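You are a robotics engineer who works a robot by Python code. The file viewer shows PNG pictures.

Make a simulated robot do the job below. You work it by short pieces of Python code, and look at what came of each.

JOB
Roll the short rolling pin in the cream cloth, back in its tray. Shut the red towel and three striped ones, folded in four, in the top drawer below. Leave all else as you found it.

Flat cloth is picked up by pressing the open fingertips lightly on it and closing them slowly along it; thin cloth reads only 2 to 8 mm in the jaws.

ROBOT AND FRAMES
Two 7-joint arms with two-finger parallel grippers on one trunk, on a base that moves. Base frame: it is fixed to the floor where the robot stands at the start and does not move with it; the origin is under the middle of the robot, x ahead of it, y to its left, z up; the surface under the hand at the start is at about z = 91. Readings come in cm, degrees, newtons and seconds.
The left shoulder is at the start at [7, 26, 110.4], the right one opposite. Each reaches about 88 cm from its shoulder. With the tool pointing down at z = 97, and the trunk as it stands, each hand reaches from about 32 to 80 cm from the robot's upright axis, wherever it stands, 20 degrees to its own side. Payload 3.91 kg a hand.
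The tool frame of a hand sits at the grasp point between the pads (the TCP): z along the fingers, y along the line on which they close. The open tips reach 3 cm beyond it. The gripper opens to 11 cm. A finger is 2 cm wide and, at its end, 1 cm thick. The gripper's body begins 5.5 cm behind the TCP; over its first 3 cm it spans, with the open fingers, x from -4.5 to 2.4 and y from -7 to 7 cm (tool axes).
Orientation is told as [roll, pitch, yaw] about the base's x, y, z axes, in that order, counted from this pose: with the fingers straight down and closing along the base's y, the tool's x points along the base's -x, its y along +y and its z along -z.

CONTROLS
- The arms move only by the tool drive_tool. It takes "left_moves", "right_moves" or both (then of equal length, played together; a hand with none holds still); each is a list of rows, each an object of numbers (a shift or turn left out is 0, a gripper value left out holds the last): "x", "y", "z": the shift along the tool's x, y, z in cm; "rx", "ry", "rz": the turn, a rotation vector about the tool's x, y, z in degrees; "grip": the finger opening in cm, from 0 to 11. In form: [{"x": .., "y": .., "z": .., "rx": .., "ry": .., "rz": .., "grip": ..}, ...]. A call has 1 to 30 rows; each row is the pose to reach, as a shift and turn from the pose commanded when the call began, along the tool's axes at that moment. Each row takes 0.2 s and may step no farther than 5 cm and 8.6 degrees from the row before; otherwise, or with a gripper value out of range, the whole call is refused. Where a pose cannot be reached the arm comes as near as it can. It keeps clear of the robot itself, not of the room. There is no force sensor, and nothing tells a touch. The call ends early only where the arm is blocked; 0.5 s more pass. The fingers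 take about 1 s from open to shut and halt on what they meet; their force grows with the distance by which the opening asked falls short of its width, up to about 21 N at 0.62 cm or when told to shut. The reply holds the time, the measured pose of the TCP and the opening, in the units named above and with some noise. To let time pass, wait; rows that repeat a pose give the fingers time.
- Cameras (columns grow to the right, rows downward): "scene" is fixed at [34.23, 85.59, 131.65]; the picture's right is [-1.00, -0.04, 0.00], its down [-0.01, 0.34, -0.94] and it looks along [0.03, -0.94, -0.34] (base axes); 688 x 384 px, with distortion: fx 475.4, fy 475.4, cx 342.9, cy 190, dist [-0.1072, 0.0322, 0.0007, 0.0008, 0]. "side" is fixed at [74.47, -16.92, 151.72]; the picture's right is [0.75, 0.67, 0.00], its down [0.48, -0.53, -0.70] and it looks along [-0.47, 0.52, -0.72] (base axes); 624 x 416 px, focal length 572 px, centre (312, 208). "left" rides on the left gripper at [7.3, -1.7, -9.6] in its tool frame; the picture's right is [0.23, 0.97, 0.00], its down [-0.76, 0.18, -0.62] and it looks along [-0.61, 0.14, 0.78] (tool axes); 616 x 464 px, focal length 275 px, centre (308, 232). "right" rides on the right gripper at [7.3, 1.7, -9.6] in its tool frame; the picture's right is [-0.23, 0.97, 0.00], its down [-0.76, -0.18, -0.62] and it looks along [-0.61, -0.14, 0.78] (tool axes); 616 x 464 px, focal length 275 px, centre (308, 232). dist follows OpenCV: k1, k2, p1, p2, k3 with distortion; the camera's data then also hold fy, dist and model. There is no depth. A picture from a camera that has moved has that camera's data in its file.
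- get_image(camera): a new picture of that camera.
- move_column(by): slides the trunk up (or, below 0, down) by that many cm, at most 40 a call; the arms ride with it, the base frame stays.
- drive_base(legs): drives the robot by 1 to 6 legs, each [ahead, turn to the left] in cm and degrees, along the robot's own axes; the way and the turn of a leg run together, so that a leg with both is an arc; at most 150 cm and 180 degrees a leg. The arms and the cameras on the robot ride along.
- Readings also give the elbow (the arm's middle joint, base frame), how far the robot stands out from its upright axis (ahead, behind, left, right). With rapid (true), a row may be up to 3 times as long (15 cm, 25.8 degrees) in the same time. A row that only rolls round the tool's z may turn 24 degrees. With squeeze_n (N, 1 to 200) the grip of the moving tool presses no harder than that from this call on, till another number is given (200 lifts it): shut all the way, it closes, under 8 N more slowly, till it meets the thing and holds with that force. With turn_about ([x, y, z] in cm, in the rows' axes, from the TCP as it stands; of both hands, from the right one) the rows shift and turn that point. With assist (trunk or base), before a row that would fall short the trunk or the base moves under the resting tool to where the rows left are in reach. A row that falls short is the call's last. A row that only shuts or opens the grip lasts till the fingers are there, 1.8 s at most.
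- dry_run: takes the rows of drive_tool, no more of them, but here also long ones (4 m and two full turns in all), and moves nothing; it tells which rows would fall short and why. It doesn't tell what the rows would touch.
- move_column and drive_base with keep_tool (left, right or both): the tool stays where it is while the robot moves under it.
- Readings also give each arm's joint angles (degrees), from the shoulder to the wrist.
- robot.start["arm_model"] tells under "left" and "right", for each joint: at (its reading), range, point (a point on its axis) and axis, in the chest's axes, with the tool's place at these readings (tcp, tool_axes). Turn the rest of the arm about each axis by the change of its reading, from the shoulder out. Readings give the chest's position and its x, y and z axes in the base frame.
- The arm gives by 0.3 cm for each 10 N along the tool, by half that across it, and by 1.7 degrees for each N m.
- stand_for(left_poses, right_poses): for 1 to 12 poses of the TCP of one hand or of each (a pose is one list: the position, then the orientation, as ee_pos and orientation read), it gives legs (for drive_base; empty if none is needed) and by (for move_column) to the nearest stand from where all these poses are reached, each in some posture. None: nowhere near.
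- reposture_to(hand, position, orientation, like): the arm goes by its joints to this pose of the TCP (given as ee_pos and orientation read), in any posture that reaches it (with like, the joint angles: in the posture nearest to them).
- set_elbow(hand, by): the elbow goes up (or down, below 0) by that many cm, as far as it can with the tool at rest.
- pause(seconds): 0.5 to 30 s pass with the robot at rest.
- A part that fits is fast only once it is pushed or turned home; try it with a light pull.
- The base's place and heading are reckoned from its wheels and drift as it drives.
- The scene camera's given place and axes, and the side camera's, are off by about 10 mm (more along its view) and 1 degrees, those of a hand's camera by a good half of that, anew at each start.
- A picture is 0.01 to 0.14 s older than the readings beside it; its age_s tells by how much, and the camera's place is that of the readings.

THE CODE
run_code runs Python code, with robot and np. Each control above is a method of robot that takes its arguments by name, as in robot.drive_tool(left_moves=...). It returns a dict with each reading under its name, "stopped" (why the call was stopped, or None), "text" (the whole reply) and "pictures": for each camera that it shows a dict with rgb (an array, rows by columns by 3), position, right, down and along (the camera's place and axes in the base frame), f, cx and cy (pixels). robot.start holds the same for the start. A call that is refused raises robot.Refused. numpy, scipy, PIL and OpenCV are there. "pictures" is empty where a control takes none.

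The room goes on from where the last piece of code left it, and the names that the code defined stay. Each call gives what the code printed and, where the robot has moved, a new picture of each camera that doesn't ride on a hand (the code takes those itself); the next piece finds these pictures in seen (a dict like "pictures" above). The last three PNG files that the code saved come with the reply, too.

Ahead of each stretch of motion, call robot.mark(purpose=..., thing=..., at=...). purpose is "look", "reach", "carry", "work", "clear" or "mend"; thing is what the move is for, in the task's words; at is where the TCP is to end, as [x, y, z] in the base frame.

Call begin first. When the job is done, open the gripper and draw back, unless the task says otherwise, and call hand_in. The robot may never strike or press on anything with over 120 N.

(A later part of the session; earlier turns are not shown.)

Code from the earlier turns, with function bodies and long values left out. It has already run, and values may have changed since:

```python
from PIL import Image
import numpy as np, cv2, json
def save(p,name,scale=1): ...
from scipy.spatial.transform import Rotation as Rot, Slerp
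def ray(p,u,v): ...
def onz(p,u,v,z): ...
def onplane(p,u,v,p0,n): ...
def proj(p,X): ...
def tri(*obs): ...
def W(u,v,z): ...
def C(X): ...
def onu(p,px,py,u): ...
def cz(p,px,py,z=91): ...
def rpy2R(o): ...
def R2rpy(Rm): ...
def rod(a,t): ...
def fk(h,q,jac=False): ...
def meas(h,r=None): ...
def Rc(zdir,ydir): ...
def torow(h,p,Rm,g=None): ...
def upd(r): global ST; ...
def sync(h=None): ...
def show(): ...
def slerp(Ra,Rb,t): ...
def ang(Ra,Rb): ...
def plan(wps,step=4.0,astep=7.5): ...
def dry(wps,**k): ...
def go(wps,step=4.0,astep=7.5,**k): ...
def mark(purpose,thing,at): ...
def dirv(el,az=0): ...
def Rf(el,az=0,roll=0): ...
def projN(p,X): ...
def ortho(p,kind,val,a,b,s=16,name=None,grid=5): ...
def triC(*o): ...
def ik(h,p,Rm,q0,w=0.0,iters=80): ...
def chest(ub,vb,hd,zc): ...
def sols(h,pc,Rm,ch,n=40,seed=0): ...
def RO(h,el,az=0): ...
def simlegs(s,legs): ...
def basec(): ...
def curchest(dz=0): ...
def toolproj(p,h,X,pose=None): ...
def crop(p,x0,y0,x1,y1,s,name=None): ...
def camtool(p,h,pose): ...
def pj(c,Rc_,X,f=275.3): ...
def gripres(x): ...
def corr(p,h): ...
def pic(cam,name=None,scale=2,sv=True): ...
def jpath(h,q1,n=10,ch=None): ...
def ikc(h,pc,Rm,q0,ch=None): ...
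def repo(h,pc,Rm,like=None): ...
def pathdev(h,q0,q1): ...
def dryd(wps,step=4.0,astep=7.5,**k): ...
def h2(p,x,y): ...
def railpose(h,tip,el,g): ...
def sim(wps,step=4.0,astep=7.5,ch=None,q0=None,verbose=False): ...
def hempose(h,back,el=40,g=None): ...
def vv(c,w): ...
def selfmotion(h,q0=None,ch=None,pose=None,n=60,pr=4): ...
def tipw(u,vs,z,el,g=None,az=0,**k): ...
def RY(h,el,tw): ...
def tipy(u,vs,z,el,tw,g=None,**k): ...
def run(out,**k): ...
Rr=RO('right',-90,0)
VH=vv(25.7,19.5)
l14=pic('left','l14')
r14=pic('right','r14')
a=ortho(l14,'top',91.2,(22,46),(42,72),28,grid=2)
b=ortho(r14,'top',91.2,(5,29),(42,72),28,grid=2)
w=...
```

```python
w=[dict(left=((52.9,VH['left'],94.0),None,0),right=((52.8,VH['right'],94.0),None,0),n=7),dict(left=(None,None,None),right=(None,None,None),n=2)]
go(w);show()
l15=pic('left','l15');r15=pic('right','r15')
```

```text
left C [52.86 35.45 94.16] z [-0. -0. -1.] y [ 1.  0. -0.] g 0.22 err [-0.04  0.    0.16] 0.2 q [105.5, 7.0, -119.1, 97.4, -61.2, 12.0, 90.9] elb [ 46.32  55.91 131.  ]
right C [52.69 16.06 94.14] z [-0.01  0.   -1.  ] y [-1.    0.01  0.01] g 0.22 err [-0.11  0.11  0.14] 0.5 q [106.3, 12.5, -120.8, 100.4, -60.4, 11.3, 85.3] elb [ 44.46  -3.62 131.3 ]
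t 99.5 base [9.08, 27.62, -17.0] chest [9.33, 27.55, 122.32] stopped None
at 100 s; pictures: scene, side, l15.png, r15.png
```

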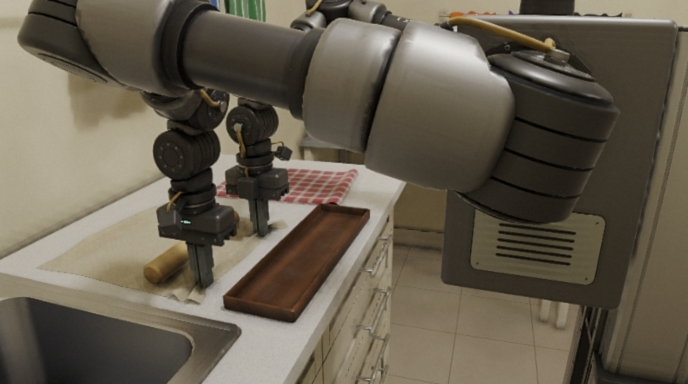

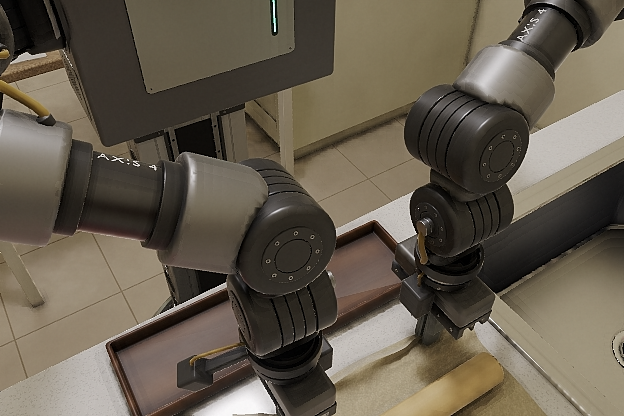

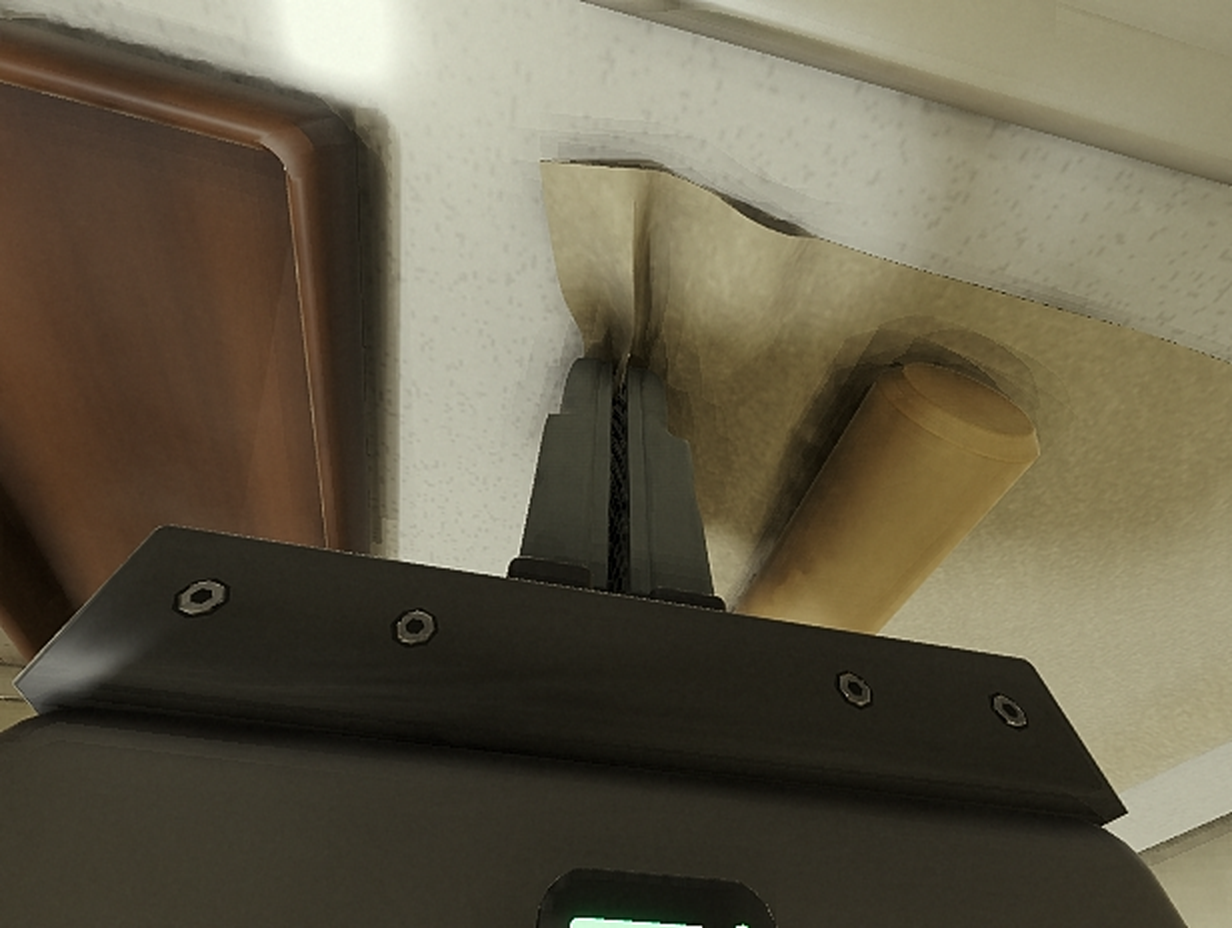

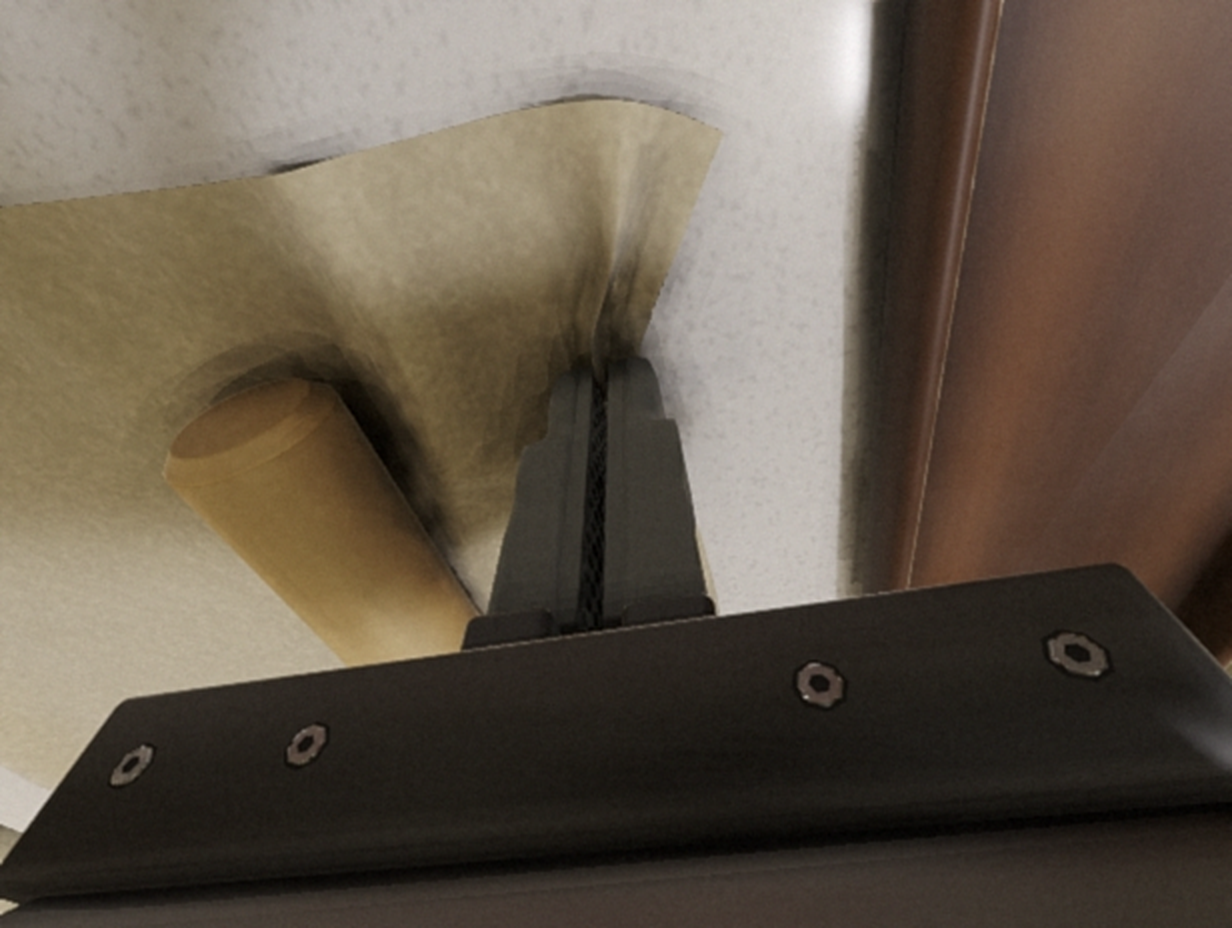

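```python
w=[tipw(54.0,VH,93.4,-90,step=1.3),tipw(56.4,VH,95.7,-93,step=1.3),tipw(59.2,VH,96.4,-98,step=1.3),tipw(61.5,VH,96.1,-103,step=1.0),tipw(63.6,VH,95.7,-108,step=0.5)]
sim(w);print(dry(w))
mark('work','cream cloth',(64.5,35.4,98.6))
go(w);show()
l16=pic('left','l16');r16=pic('right','r16')
```

```text
left rows 17 ikerr 6.7 margin 0 min z elbow 128 w5 121 w6 114 max u w5 64 w6 69 end q [ 104.  -15. -147.   41.  -52.   75.   65.] elb [ 45.  43. 129.]
right rows 17 ikerr 7.3 margin 0 min z elbow 128 w5 121 w6 114 max u w5 65 w6 69 end q [ 104.  -12. -147.   42.  -55.   74.   57.] elb [ 44.  12. 129.]
left hand would fall short: row 16, 17 (row 16: joint 3 at its end (1 is at the shoulder); short by 0.5 cm and 1.0 degrees; the last pose is in reach with the trunk moved by 5.0 cm; with assist the robot looks for a place from which the rows are in reach)
right hand would fall short: row 16, 17 (row 16: joint 3 at its end (1 is at the shoulder); short by 0.5 cm and 1.0 degrees; the last pose is in reach with the trunk moved by 5.0 cm; with assist the robot looks for a place from which the rows are in reach)
EXTRA ['left hand out of reach, approached as far as the arm can: row 16 (row 16: joint 3 at its end (1 is at the shoulder); short by 0.5 cm and 1.0 degrees)', 'right hand out of reach, approached as far as the arm can: row 16 (row 16: joint 3 at its end (1 is at the shoulder); short by 0.5 cm and 1.0 degrees)']
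STOPPED None
time: 103.4
left_ee_pos: [70.69, 17.25, 98.67]
left_orientation: [-16.2, 0.2, -105.4]
left_gripper_width: 0.22
left_joint angles: [103.8, -13.6, -147.5, 42.5, -63.7, 66.1, 58.0]
left_elbow: [55.0, 30.0, 128.5]
left hand out of reach, approached as far as the arm can: row 16 (row 16: joint 3 at its end (1 is at the shoulder); short by 0.5 cm and 1.0 degrees)
right_ee_pos: [65.51, -1.48, 98.65]
right_orientation: [16.0, -0.1, 74.3]
right_gripper_width: 0.22
right_joint angles: [103.0, -10.2, -145.6, 41.6, -70.4, 63.0, 47.0]
right_elbow: [46.0, -1.9, 128.2]
right hand out of reach, approached as far as the arm can: row 16 (row 16: joint 3 at its end (1 is at the shoulder); short by 0.5 cm and 1.0 degrees)
left joints allow a turn about the tool's z of: [230.0, -120.0]
right joints allow a turn about the tool's z of: [130.0, -220.0]
trunk travel left (down, up): [-73.3, 20.7]
robot x, y, heading: [9.08, 27.62, -17.0]
stands out: [74.0, 28.0, 33.0, 33.0]
chest position: [9.42, 27.53, 122.42]
chest axes: [[0.9574, -0.2887, -0.0001], [0.2887, 0.9574, 0.0001], [0.0001, -0.0001, 1.0]]
left C [63.57 35.4  98.67] z [-0.28  0.   -0.96] y [ 0.96  0.   -0.28] g 0.22 err [0. 0. 0.] 0.0 q [103.8, -13.6, -147.5, 42.5, -63.7, 66.1, 58.0] elb [ 45.06  43.53 128.5 ]
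right C [63.55 15.97 98.65] z [-0.28  0.   -0.96] y [-0.96  0.    0.28] g 0.22 err [0. 0. 0.] 0.0 q [103.0, -10.2, -145.6, 41.6, -70.4, 63.0, 47.0] elb [ 44.85  10.38 128.2 ]
t 103.4 base [9.08, 27.62, -17.0] chest [9.42, 27.53, 122.42] stopped None
at 104 s; pictures: scene, side, l16.png, r16.png
```

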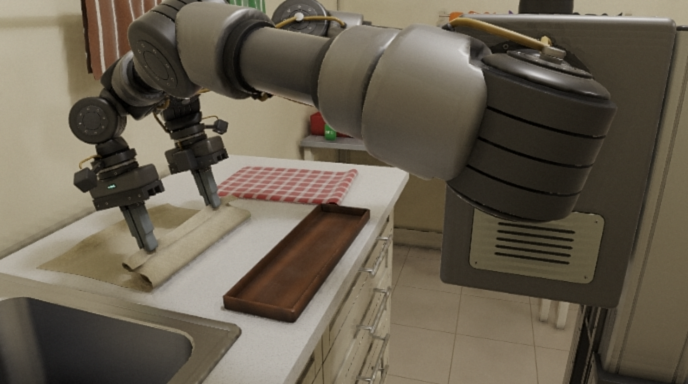

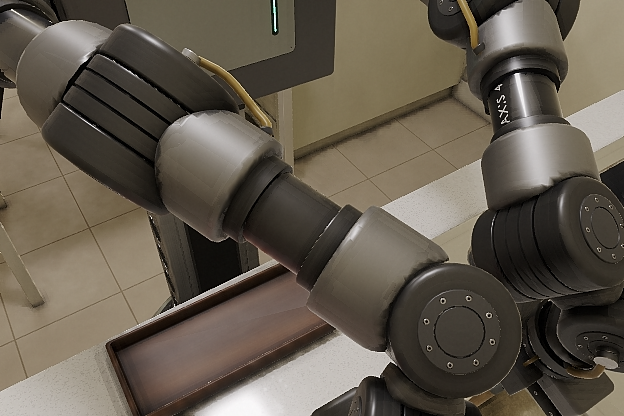

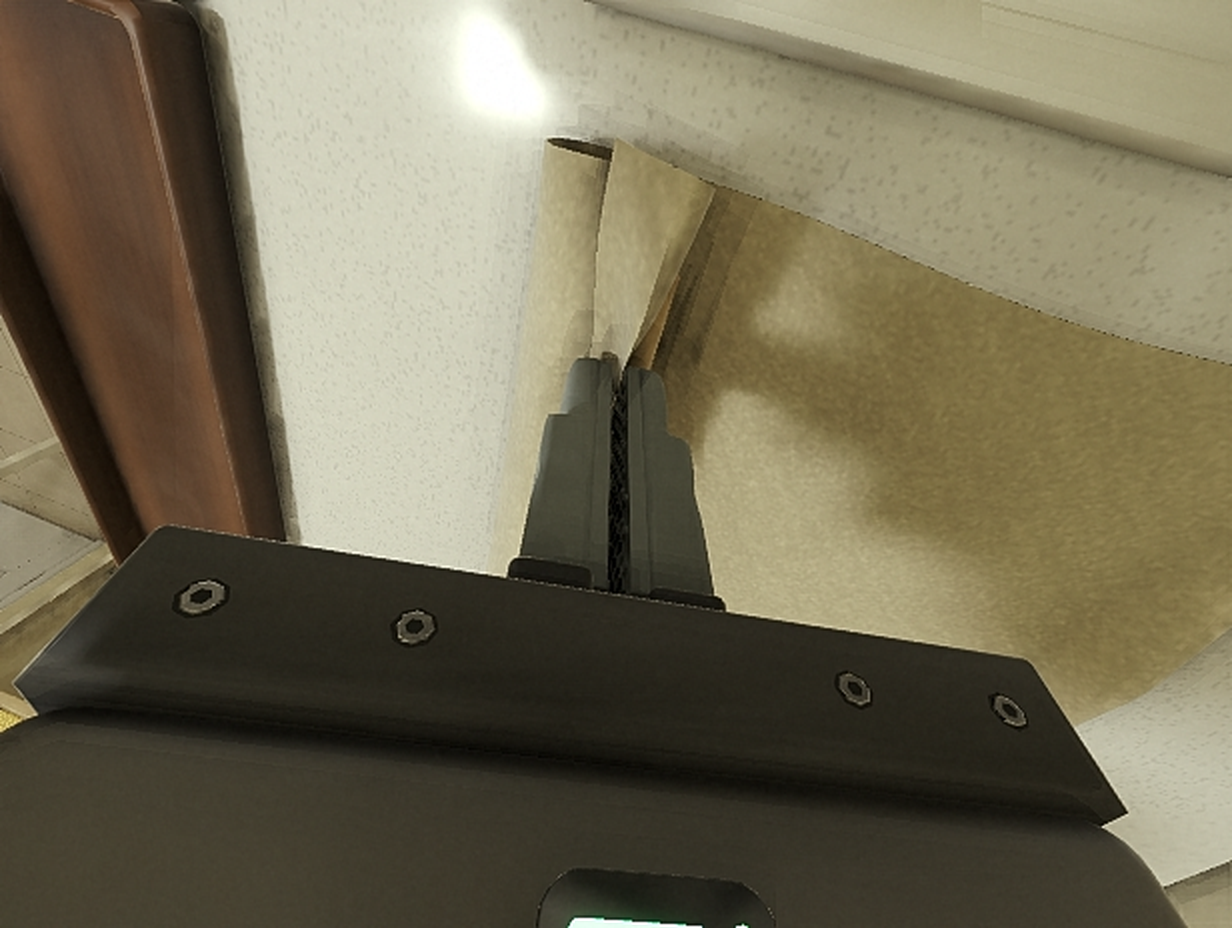

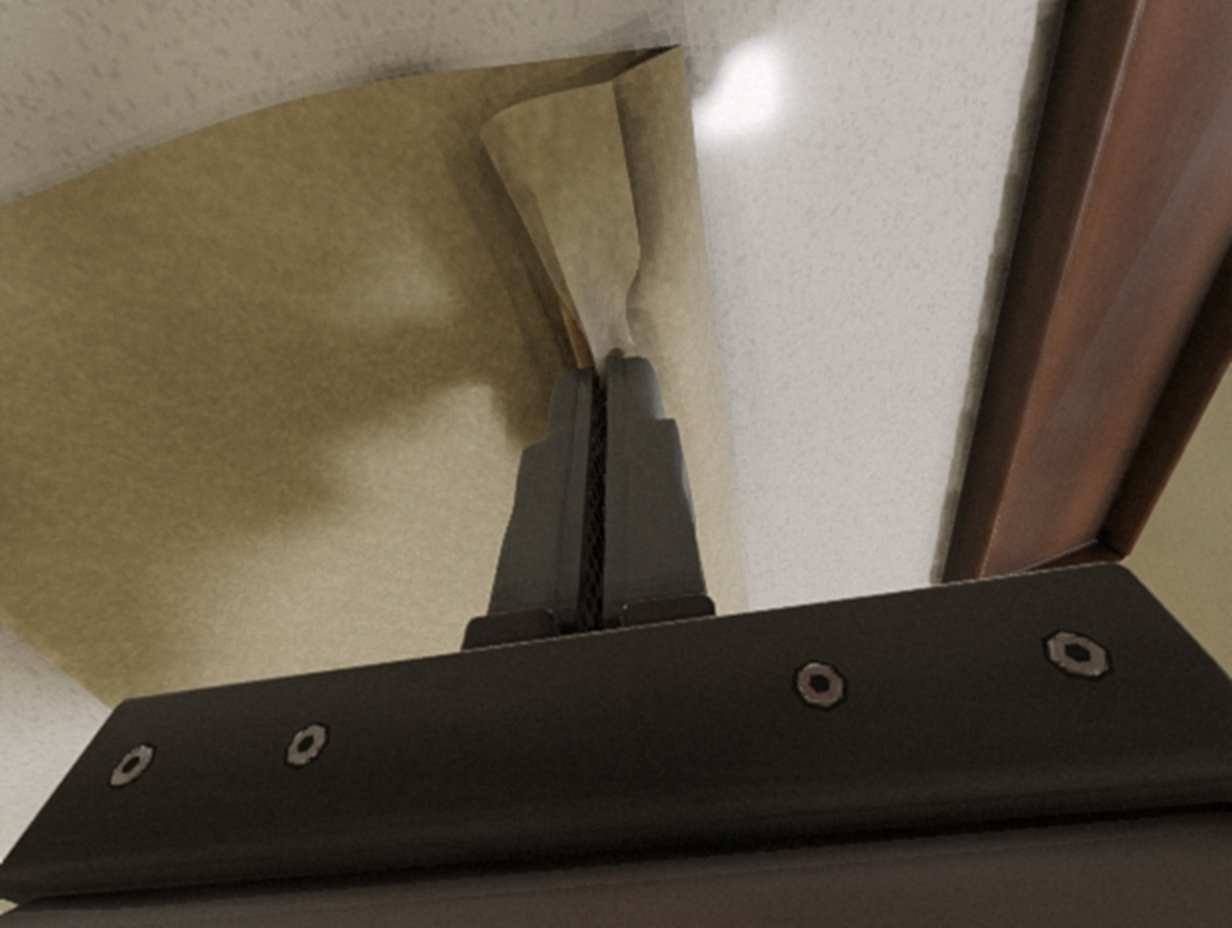

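```python
def go(wps,step=4.0,astep=7.5,check=True,**k):
    out=plan(wps,step,astep)
    if check:
        hs=list(out);n=len(out[hs[0]]);idx=list(range(n)) if n<=30 else sorted(set(np.linspace(0,n-1,30).round().astype(int)))
        t=robot.dry_run(**{h+'_moves':[torow(h,*out[h][i][:2]) for i in idx] for h in hs})['text']
        if not t.startswith('every'): raise RuntimeError('not run: '+t)
    return run(out,**k)
def tang(p,x,y,zc,r,side):
    "centre u of a cylinder along v, from one outline pixel (2x coords); side +1: the outline on its far side"
    o,d=ray(*h2(p,x,y));o=C(o);d=C(d);d2=d[[0,2]]/np.linalg.norm(d[[0,2]]);t=(zc-o[2])/d[2];X=o+d*t
    return round(X[0]-side*r/abs(d2[1]),2),round(X[1],1)
print('R near',tang(r16,705,300,93.1,2.05,-1),tang(r16,745,600,93.1,2.05,-1),'far',tang(r16,568,335,93.1,1.93,1))
print('L near',tang(l16,535,300,93.1,2.05,-1),tang(l16,492,550,93.1,2.05,-1),'far',tang(l16,662,335,93.1,1.93,1))
crop(seen['scene'],100,190,270,300,8,'a');
```

```text
R near (np.float64(61.09), np.float64(15.7)) (np.float64(61.18), np.float64(29.9)) far (np.float64(61.07), np.float64(15.4))
L near (np.float64(61.45), np.float64(36.0)) (np.float64(61.26), np.float64(24.5)) far (np.float64(61.37), np.float64(36.3))
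at 104 s; pictures: a.png
```

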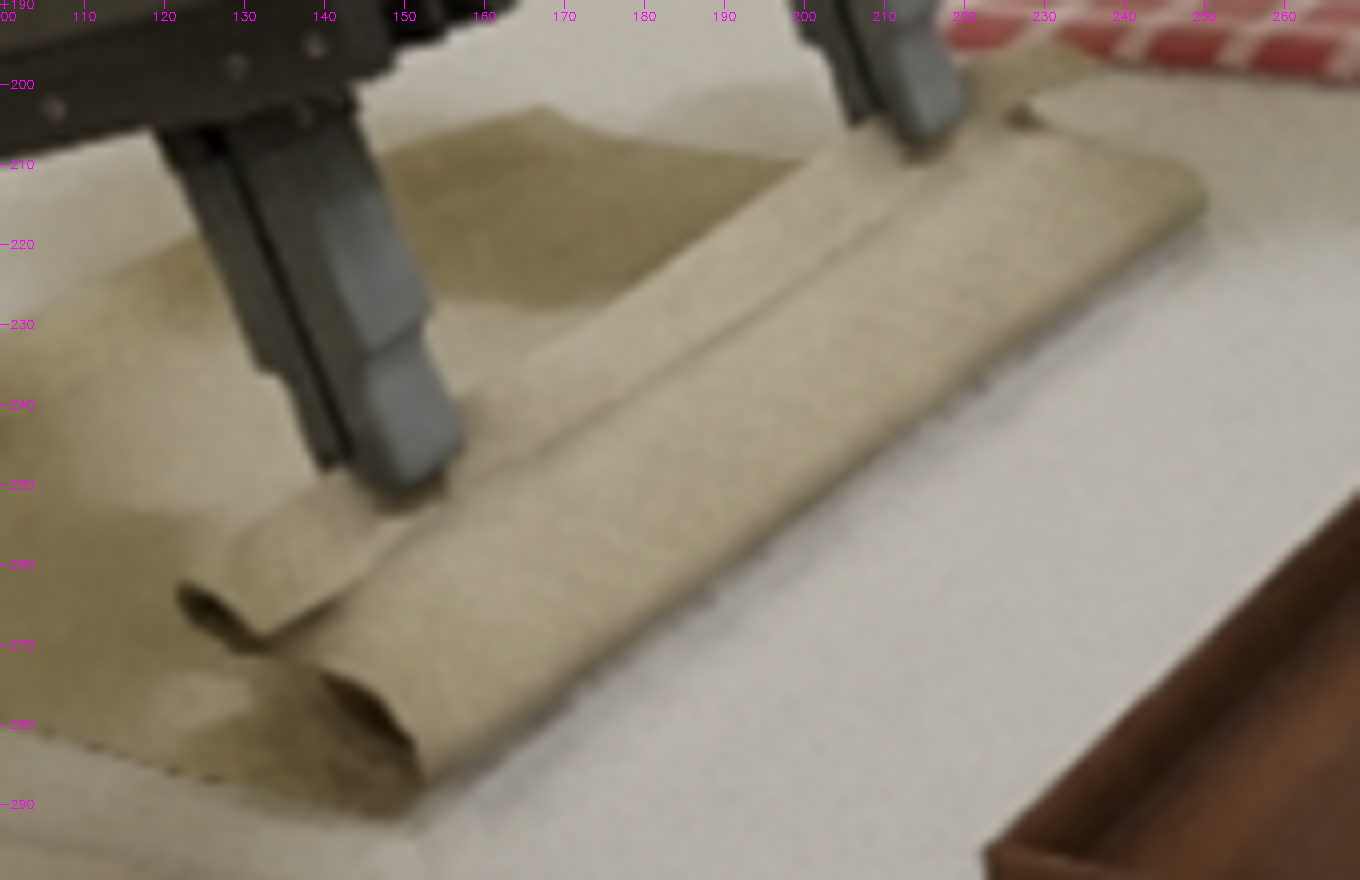

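```python
w=[tipw(64.3,VH,95.5,-98,step=0.55),tipw(65.5,VH,95.4,-95,g=2.6,n=4),tipw(67.5,VH,95.3,-88,step=0.7),tipw(68,VH,99.5,-80,step=2.2)]
sim(w)
mark('work','cream cloth',(67.5,35.4,98.3))
go(w);show()
l17=pic('left','l17');r17=pic('right','r17')
```

```text
left rows 12 ikerr 0.0 margin 5 min z elbow 129 w5 122 w6 117 max u w5 64 w6 68 end q [ 111.    0. -124.   67.  -62.   23.   70.] elb [ 45.  51. 134.]
right rows 12 ikerr 0.0 margin 7 min z elbow 129 w5 122 w6 117 max u w5 65 w6 68 end q [ 109.    5. -120.   68.  -66.   19.   63.] elb [ 44.   1. 133.]
left C [ 67.4   35.54 102.46] z [ 0.18 -0.   -0.98] y [0.98 0.   0.18] g 2.63 err [-0.08  0.09  0.01] 0.1 q [110.7, 0.5, -123.6, 67.5, -62.4, 22.1, 70.7] elb [ 45.27  51.78 134.1 ]
right C [ 67.43  16.   102.49] z [ 0.17  0.01 -0.99] y [-0.99 -0.   -0.17] g 2.63 err [-0.05  0.05  0.04] 0.5 q [109.7, 5.4, -121.2, 68.5, -64.3, 20.2, 63.7] elb [ 44.29   1.11 133.6 ]
t 107.3 base [9.08, 27.62, -17.0] chest [9.46, 27.52, 122.3] stopped None
at 107 s; pictures: scene, side, l17.png, r17.png
```

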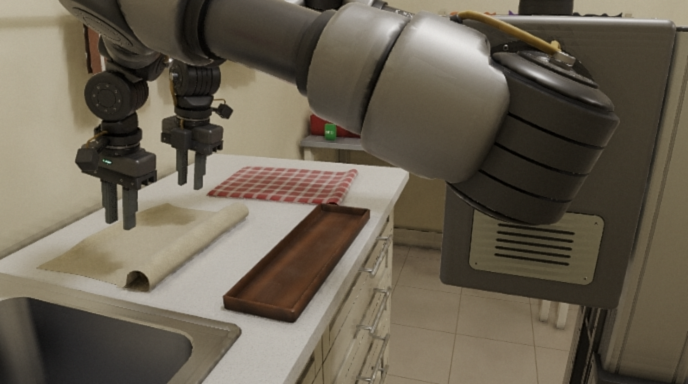

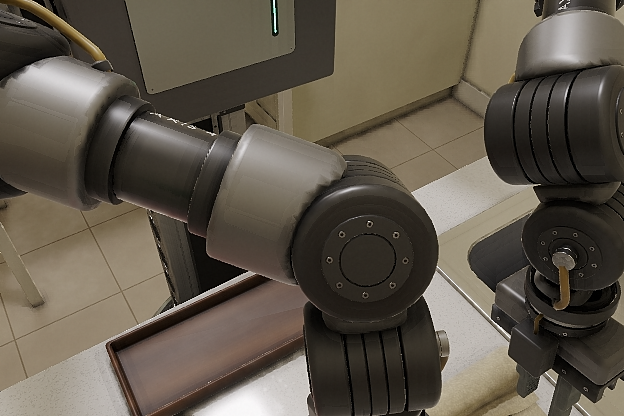

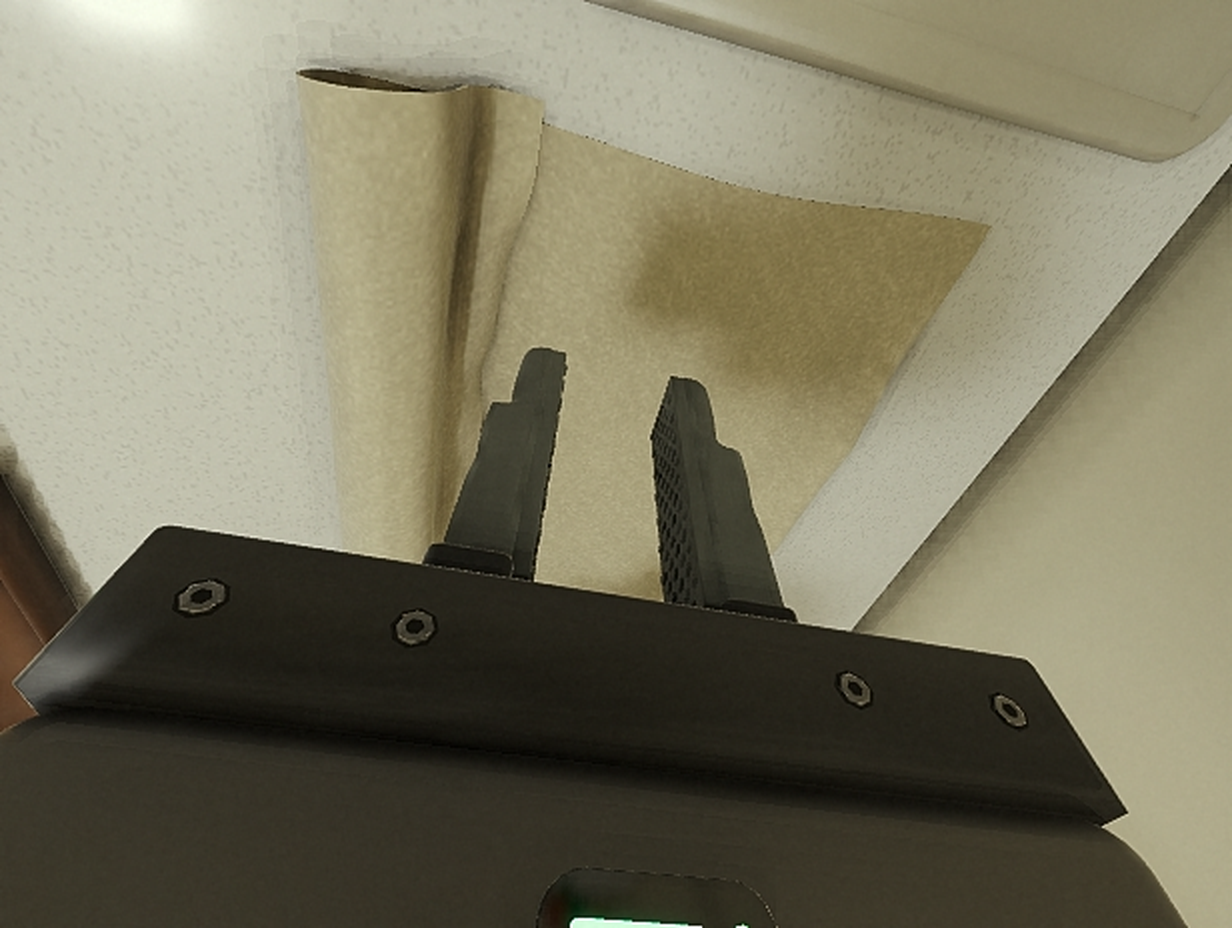

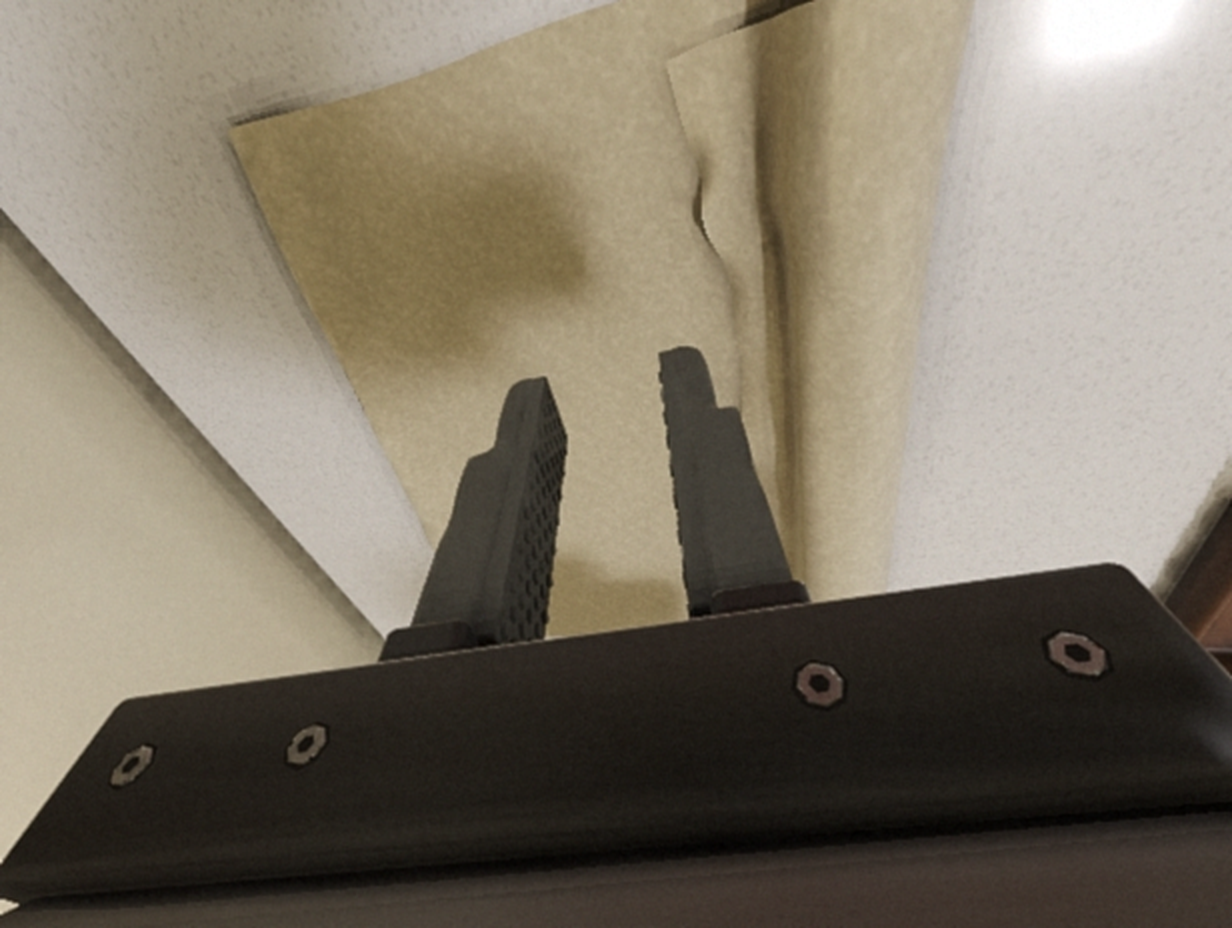

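```python
print('R near',tang(r17,945,150,93.1,2.05,-1),tang(r17,888,580,93.1,2.05,-1),'L near',tang(l17,315,250,93.1,2.05,-1),tang(l17,342,540,93.1,2.05,-1))
def stroke(h,uc,vc,Rr_,al=25,phi0=30,s1=5.6,press=0.35,z0=91.0,ds=0.7,maxadv=99):
    """poses (TCP, counter frame) that roll a roll of radius Rr_ at uc forward without slip; returns list and the advance"""
    a=np.radians(al);d=np.array([np.cos(a),0,-np.sin(a)]);n=np.array([np.sin(a),0,np.cos(a)]);P=[]
    tot=min(maxadv,Rr_*np.radians(phi0+al)+s1);N=int(np.ceil(tot/ds))
    for adv in np.linspace(0,tot,N+1):
        ph=-np.radians(phi0)+adv/Rr_;c=np.array([uc+adv,vc,z0+Rr_])
        corner=c+Rr_*np.array([np.sin(ph),0,np.cos(ph)]) if ph<a else c+Rr_*n+d*(ph-a)*Rr_
        P.append(corner+n*1.0-d*2.9-np.array([0,0,press]))
    return P,tot
def RU_(h,el,az=0): return Rf(el,az,180)
P,tot=stroke('right',62,25.7,2.15);print(np.array(P),tot)
wa=[dict(right=((62,22,105),RO('right',-60)@Rot.from_euler('z',-40,degrees=True).as_matrix(),8),left=((68,48,108),RO('left',-80),None)),dict(right=(P[0]+[0,0,2],RU_('right',-25),11))]
ws=[dict(right=(p,None,None)) for p in P]
sim(wa+ws,astep=8.5,verbose=False);print(dryd(wa+ws,astep=8.5))
```

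```text
R near (np.float64(61.22), np.float64(13.7)) (np.float64(61.32), np.float64(31.9)) L near (np.float64(61.46), np.float64(35.6)) (np.float64(61.39), np.float64(22.2))
[[58.72 25.7  96.79]
 [60.06 25.7  97.04]
 [61.45 25.7  97.07]
 [62.82 25.7  96.87]
 [64.15 25.7  96.57]
 [65.47 25.7  96.28]
 [66.8  25.7  95.99]
 [68.13 25.7  95.69]
 [69.46 25.7  95.4 ]
 [70.79 25.7  95.1 ]
 [72.11 25.7  94.81]
 [73.44 25.7  94.51]] 7.663851840483295
left rows 26 ikerr 0.0 margin 20 min z elbow 135 w5 129 w6 122 max u w5 61 w6 65 end q [ 118.   15. -126.   75.  -64.   25.   61.] elb [ 43.  61. 138.]
right rows 26 ikerr 0.0 margin 0 min z elbow 127 w5 110 w6 103 max u w5 59 w6 62 end q [ 101.  -14. -147.   77.  -40.  -43.    8.] elb [ 44.  13. 127.]
(26, 'every row is in reach')
at 107 s; pictures: scene, side
```

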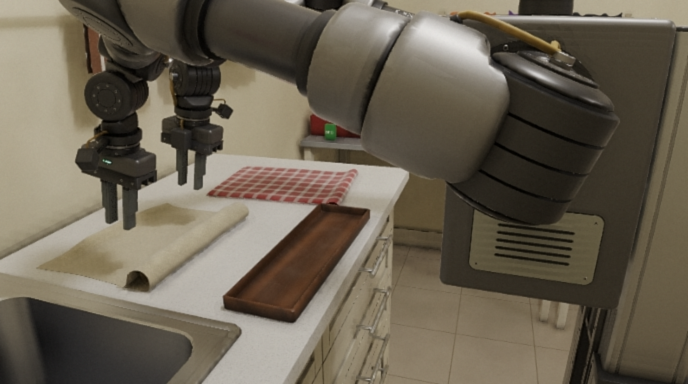

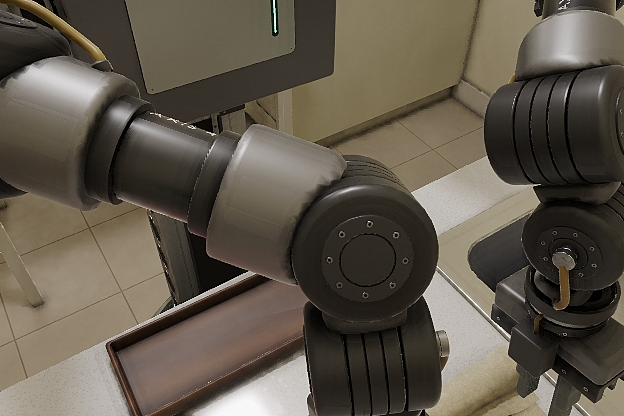

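```python
P,tot=stroke('right',61.35,25.7,2.1)
for nm,p_ in(('start',P[0]),('end',P[-1])):
    print(nm)
    for q,e,mg in sorted(sols('right',p_,RU_('right',-25),curchest(),40),key=lambda a:a[1][2])[::2]: print('  ',q.round(),e.round(),round(mg))
sim(wa[:1]+[dict(right=(P[0]+[0,0,2],RU_('right',-25),11))],astep=8.5,verbose=True)
```

```text
start
   [ 16. -21. -41. 109.  72. -46. 130.] [20. 18. 90.] 2
   [ 15. -22. -40. 109.  71. -46. 129.] [20. 19. 90.] 1
   [ 14. -23. -38. 109.  70. -45. 129.] [19. 19. 90.] 0
   [ 14. -23. -38. 109.  70. -45. 129.] [19. 19. 90.] 0
   [  45.    4.  -52.  108.  -84. -103.  -46.] [36.  2. 97.] 0
   [  45.    4.  -52.  108.  -84. -103.  -46.] [36.  2. 97.] 0
   [ 54.  12. -69. 111. -52. -98. -59.] [ 39.  -3. 101.] 17
   [  72.   14. -108.  113.   23.  -96.  -96.] [ 43.  -4. 110.] 19
   [  86.   -0. -139.  108.   84. -103. -124.] [ 46.   4. 117.] 0
   [  86.   -0. -139.  108.   84. -103. -124.] [ 46.   4. 117.] 0
   [  86.   -0. -139.  108.   84. -103. -124.] [ 46.   4. 117.] 0
   [  86.   -0. -139.  108.   84. -103. -124.] [ 46.   4. 117.] 0
end
   [ 34. -13. -36.  78.  43. -49. 172.] [31. 12. 93.] 0
   [ 34. -13. -36.  78.  43. -49. 172.] [31. 12. 93.] 0
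   [ 30. -23. -21.  79.  40. -41. 155.] [28. 18. 94.] 0
   [ 30. -23. -21.  79.  40. -41. 155.] [28. 18. 94.] 0
   [ 30. -23. -21.  79.  40. -41. 155.] [28. 18. 94.] 0
   [ 30. -23. -21.  79.  40. -41. 155.] [28. 18. 94.] 0
   [  39.   -5.  -49.   79.   41.  -56. -172.] [33.  8. 94.] 0
   [  39.   -5.  -49.   79.   41.  -56. -172.] [33.  8. 94.] 0
   [  39.   -5.  -49.   79.   41.  -56. -172.] [33.  8. 94.] 0
   [  48.    5.  -67.   80.   32.  -65. -144.] [37.  2. 98.] 28
   [  55.    8.  -75.   81.   21.  -68. -125.] [ 39.  -0. 101.] 31
   [  57.   10.  -79.   82.   15.  -69. -116.] [ 40.  -1. 102.] 33
   [ 68.  11. -90.  82. -10. -69. -82.] [ 43.  -2. 108.] 34
   [  79.    8. -102.   80.  -29.  -66.  -52.] [ 45.  -0. 114.] 31
   [  90.    1. -120.   79.  -41.  -57.  -22.] [ 46.   4. 121.] 24
    left [ 68.  38. 103.] [ 112.    3. -124.   69.  -63.   22.   69.] [ 45.  53. 135.] 0.0
    left [ 68.  40. 104.] [ 113.    6. -124.   71.  -63.   23.   68.] [ 45.  55. 136.] 0.0
    left [ 68.  42. 105.] [ 114.    8. -125.   72.  -63.   23.   67.] [ 45.  57. 136.] 0.0
    left [ 68.  44. 106.] [ 116.   10. -125.   73.  -63.   23.   65.] [ 44.  58. 137.] 0.0
    left [ 68.  46. 107.] [ 117.   13. -126.   74.  -63.   24.   63.] [ 44.  60. 138.] 0.0
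    left [ 68.  48. 108.] [ 118.   15. -126.   75.  -64.   25.   61.] [ 43.  61. 138.] 0.0
    left [ 68.  48. 108.] [ 118.   15. -126.   75.  -64.   25.   61.] [ 43.  61. 138.] 0.0
    left [ 68.  48. 108.] [ 118.   15. -126.   75.  -64.   25.   61.] [ 43.  61. 138.] 0.0
    left [ 68.  48. 108.] [ 118.   15. -126.   75.  -64.   25.   61.] [ 43.  61. 138.] 0.0
    left [ 68.  48. 108.] [ 118.   15. -126.   75.  -64.   25.   61.] [ 43.  61. 138.] 0.0
    left [ 68.  48. 108.] [ 118.   15. -126.   75.  -64.   25.   61.] [ 43.  61. 138.] 0.0
    left [ 68.  48. 108.] [ 118.   15. -126.   75.  -64.   25.   61.] [ 43.  61. 138.] 0.0
    left [ 68.  48. 108.] [ 118.   15. -126.   75.  -64.   25.   61.] [ 43.  61. 138.] 0.0
    left [ 68.  48. 108.] [ 118.   15. -126.   75.  -64.   25.   61.] [ 43.  61. 138.] 0.0
left rows 14 ikerr 0.0 margin 20 min z elbow 135 w5 129 w6 122 max u w5 61 w6 65 end q [ 118.   15. -126.   75.  -64.   25.   61.] elb [ 43.  61. 138.]
    right [ 67.  17. 103.] [ 111.    6. -121.   75.  -63.   15.   63.] [ 44.   1. 135.] 0.0
    right [ 66.  18. 103.] [ 113.    5. -121.   80.  -62.   11.   61.] [ 44.   1. 136.] 0.0
    right [ 65.  19. 104.] [ 114.    5. -121.   85.  -61.    7.   59.] [ 43.   1. 137.] 0.0
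    right [ 64.  20. 104.] [ 116.    5. -121.   90.  -60.    2.   57.] [ 43.   1. 137.] 0.0
    right [ 63.  21. 105.] [ 117.    4. -122.   95.  -59.   -2.   55.] [ 43.   2. 138.] 0.0
    right [ 62.  22. 105.] [ 119.    4. -122.   99.  -58.   -6.   53.] [ 42.   2. 139.] 0.0
    right [ 62.  22. 104.] [ 119.    1. -124.  101.  -59.  -11.   52.] [ 42.   4. 139.] 0.0
    right [ 61.  23. 103.] [ 119.   -2. -126.  104.  -60.  -17.   51.] [ 42.   6. 139.] 0.0
    right [ 61.  23. 103.] [ 118.   -6. -128.  106.  -61.  -22.   51.] [ 42.   8. 138.] 0.0
    right [ 60.  24. 102.] [ 118.   -9. -130.  108.  -63.  -28.   51.] [ 42.  10. 138.] 0.0
    right [ 60.  24. 101.] [ 117.  -13. -132.  109.  -65.  -33.   52.] [ 42.  13. 137.] 0.0
    right [ 59.  25. 100.] [ 116.  -17. -135.  110.  -68.  -38.   53.] [ 41.  15. 136.] 0.0
    right [59. 25. 99.] [ 114.  -21. -139.  111.  -72.  -43.   55.] [ 41.  18. 134.] 0.0
    right [58. 26. 99.] [ 110.  -23. -139.  110.  -80.  -48.   57.] [ 41.  19. 132.] 0.0
right rows 14 ikerr 0.0 margin 0 min z elbow 132 w5 112 w6 107 max u w5 59 w6 62 end q [ 110.  -23. -139.  110.  -80.  -48.   57.] elb [ 41.  19. 132.]
at 107 s; pictures: none, as the robot has not moved
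```

```python
def RK(h,al,tw):
    "fingers flat, camera up, turned inward by tw about the normal of the rolling plane"
    return RU_(h,-al)@Rot.from_euler('x',tw if h=='right' else -tw,degrees=True).as_matrix()
print(C(RK('right',25,20)[:,2]),C(RK('left',25,20)[:,2]))
def stroke(h,uc,vc,Rr_,al=25,tw=0,phi0=30,s1=5.6,press=0.35,z0=91.0,ds=0.7,maxadv=99):
    a=np.radians(al);d=np.array([np.cos(a),0,-np.sin(a)]);n=np.array([np.sin(a),0,np.cos(a)]);P=[];zt=C(RK(h,al,tw)[:,2])
    tot=min(maxadv,Rr_*np.radians(phi0+al)+s1);N=int(np.ceil(tot/ds))
    for adv in np.linspace(0,tot,N+1):
        ph=-np.radians(phi0)+adv/Rr_;c=np.array([uc+adv,vc,z0+Rr_])
        corner=c+Rr_*np.array([np.sin(ph),0,np.cos(ph)]) if ph<a else c+Rr_*n+d*(ph-a)*Rr_
        P.append(corner+n*1.0-zt*2.9-d*abs(np.sin(np.radians(tw)))*0.8-np.array([0,0,press]))
    return P,tot
for al,tw in((25,20),(28,25),(35,0),(32,15)):
    P,tot=stroke('right',61.35,26.3,2.1,al,tw)
    ss=[a for a in sols('right',P[0],RK('right',al,tw),curchest(),30) if a[0][4]<0 and a[0][5]>-85 and a[1][2]>115]
    print(al,tw,[(a[0].round().tolist(),round(a[1][2]),round(a[2])) for a in ss[:3]])
```

```text
[ 0.85  0.34 -0.4 ] [ 0.85 -0.34 -0.4 ]
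25 20 [([108.0, -1.0, -147.0, 118.0, -9.0, -71.0, -15.0], 132, 0)]
28 25 []
35 0 [([107.0, -13.0, -130.0, 107.0, -72.0, -44.0, 36.0], 131, 10), ([102.0, -9.0, -122.0, 106.0, -81.0, -48.0, 33.0], 128, 3), ([99.0, -7.0, -119.0, 106.0, -84.0, -49.0, 31.0], 127, 0)]
32 15 [([95.0, 10.0, -116.0, 115.0, -53.0, -64.0, -6.0], 124, 31), ([108.0, -2.0, -136.0, 116.0, -42.0, -60.0, 10.0], 132, 11)]
at 107 s; pictures: none, as the robot has not moved
```

```python
P,tot=stroke('right',61.35,26.0,2.1,32,15,phi0=30,s1=4.4)
wa=[dict(right=(P[0]+[0.5,0,3],RK('right',32,15),2.0),left=((68,50,106),RO('left',-85),None))]
ws=[dict(right=(p,None,None)) for p in P]
sim(wa+ws,astep=8.4)
mark('reach','short rolling pin',P[0])
go(wa,astep=8.4);show()
r18=pic('right','r18')
```

```text
left rows 24 ikerr 0.0 margin 18 min z elbow 134 w5 128 w6 121 max u w5 62 w6 66 end q [ 116.   14. -129.   70.  -64.   30.   57.] elb [ 44.  61. 137.]
right rows 24 ikerr 0.0 margin 0 min z elbow 129 w5 111 w6 104 max u w5 59 w6 62 end q [ 105.   -2. -147.   89.  -13.  -41.  -12.] elb [ 45.   5. 129.]
left C [ 67.98  50.08 105.97] z [ 0.09 -0.   -1.  ] y [ 1.   -0.    0.09] g 2.63 err [-0.02  0.08 -0.03] 0.2 q [115.5, 14.7, -128.1, 69.6, -65.7, 29.3, 56.0] elb [ 44.01  61.29 136.5 ]
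right C [ 58.75  25.28 100.13] z [ 0.81  0.26 -0.52] y [ 0.22 -0.96 -0.14] g 2.04 err [-0.03  0.03  0.12] 0.5 q [107.5, 5.1, -125.9, 117.1, -47.9, -57.6, 4.8] elb [ 44.81   1.14 131.9 ]
t 111.3 base [9.08, 27.62, -17.0] chest [9.43, 27.55, 122.25] stopped None
at 111 s; pictures: scene, side, r18.png
```

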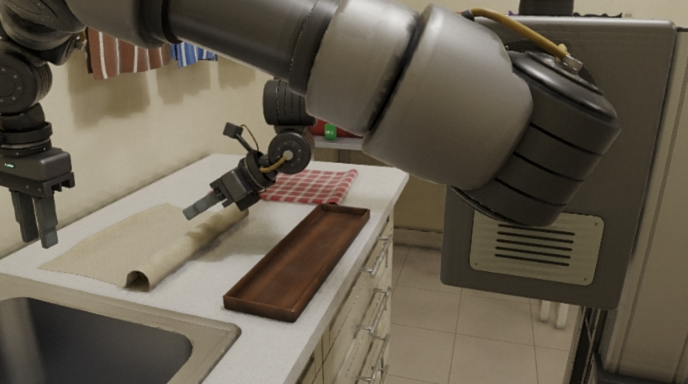

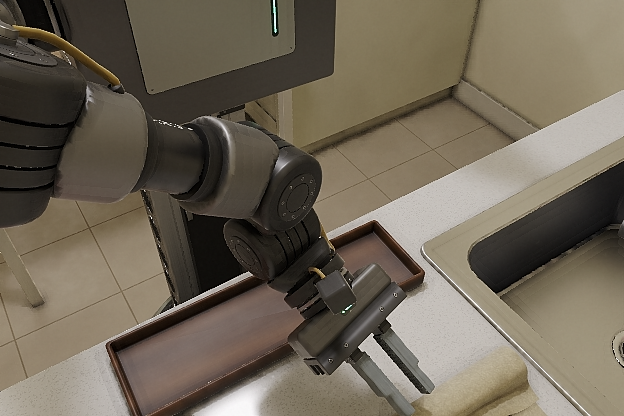

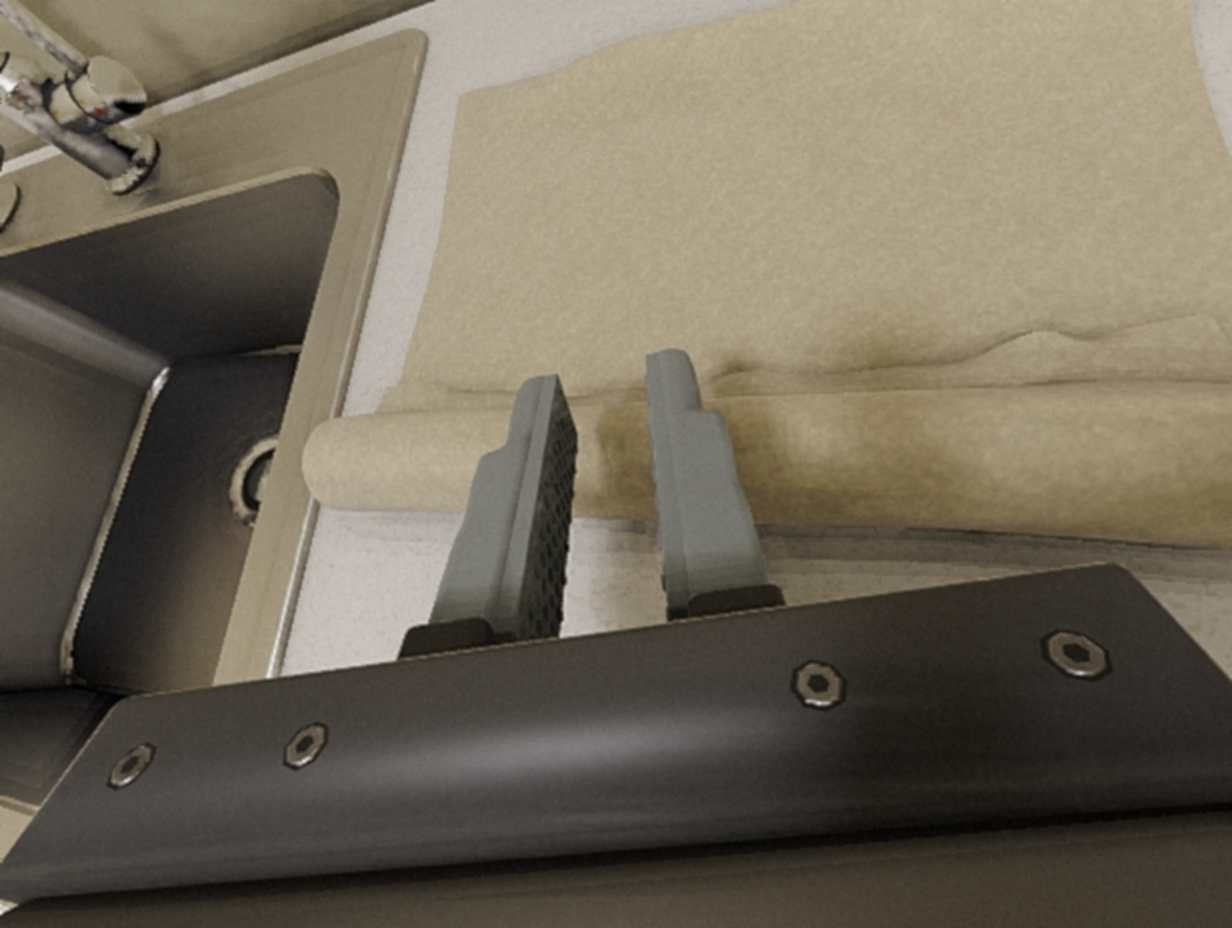

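```python
def strokew(h,P,Rm=None):
    w=[{h:(P[0]+[0,0,0.25],Rm,None),'step':1.5}]+[{h:(p,Rm,None)} for p in P[1:]]
    return w
mark('work','short rolling pin',P[-1])
go(strokew('right',P));show()
r19=pic('right','r19');l19=pic('left','l19')
```

```text
left C [ 67.86  50.15 106.03] z [ 0.09 -0.   -1.  ] y [ 1.   -0.    0.09] g 2.63 err [-0.14  0.15  0.03] 0.3 q [115.4, 14.9, -128.0, 69.9, -65.6, 29.0, 56.1] elb [ 43.98  61.38 136.6 ]
right C [70.66 25.41 94.85] z [ 0.81  0.26 -0.52] y [ 0.22 -0.97 -0.14] g 2.04 err [-0.19  0.16  0.21] 0.7 q [94.3, 9.8, -124.4, 89.2, -20.4, -44.0, -34.1] elb [ 45.78  -2.02 123.5 ]
t 114.2 base [9.08, 27.62, -17.0] chest [9.35, 27.58, 122.4] stopped None
at 114 s; pictures: scene, side, r19.png, l19.png
```

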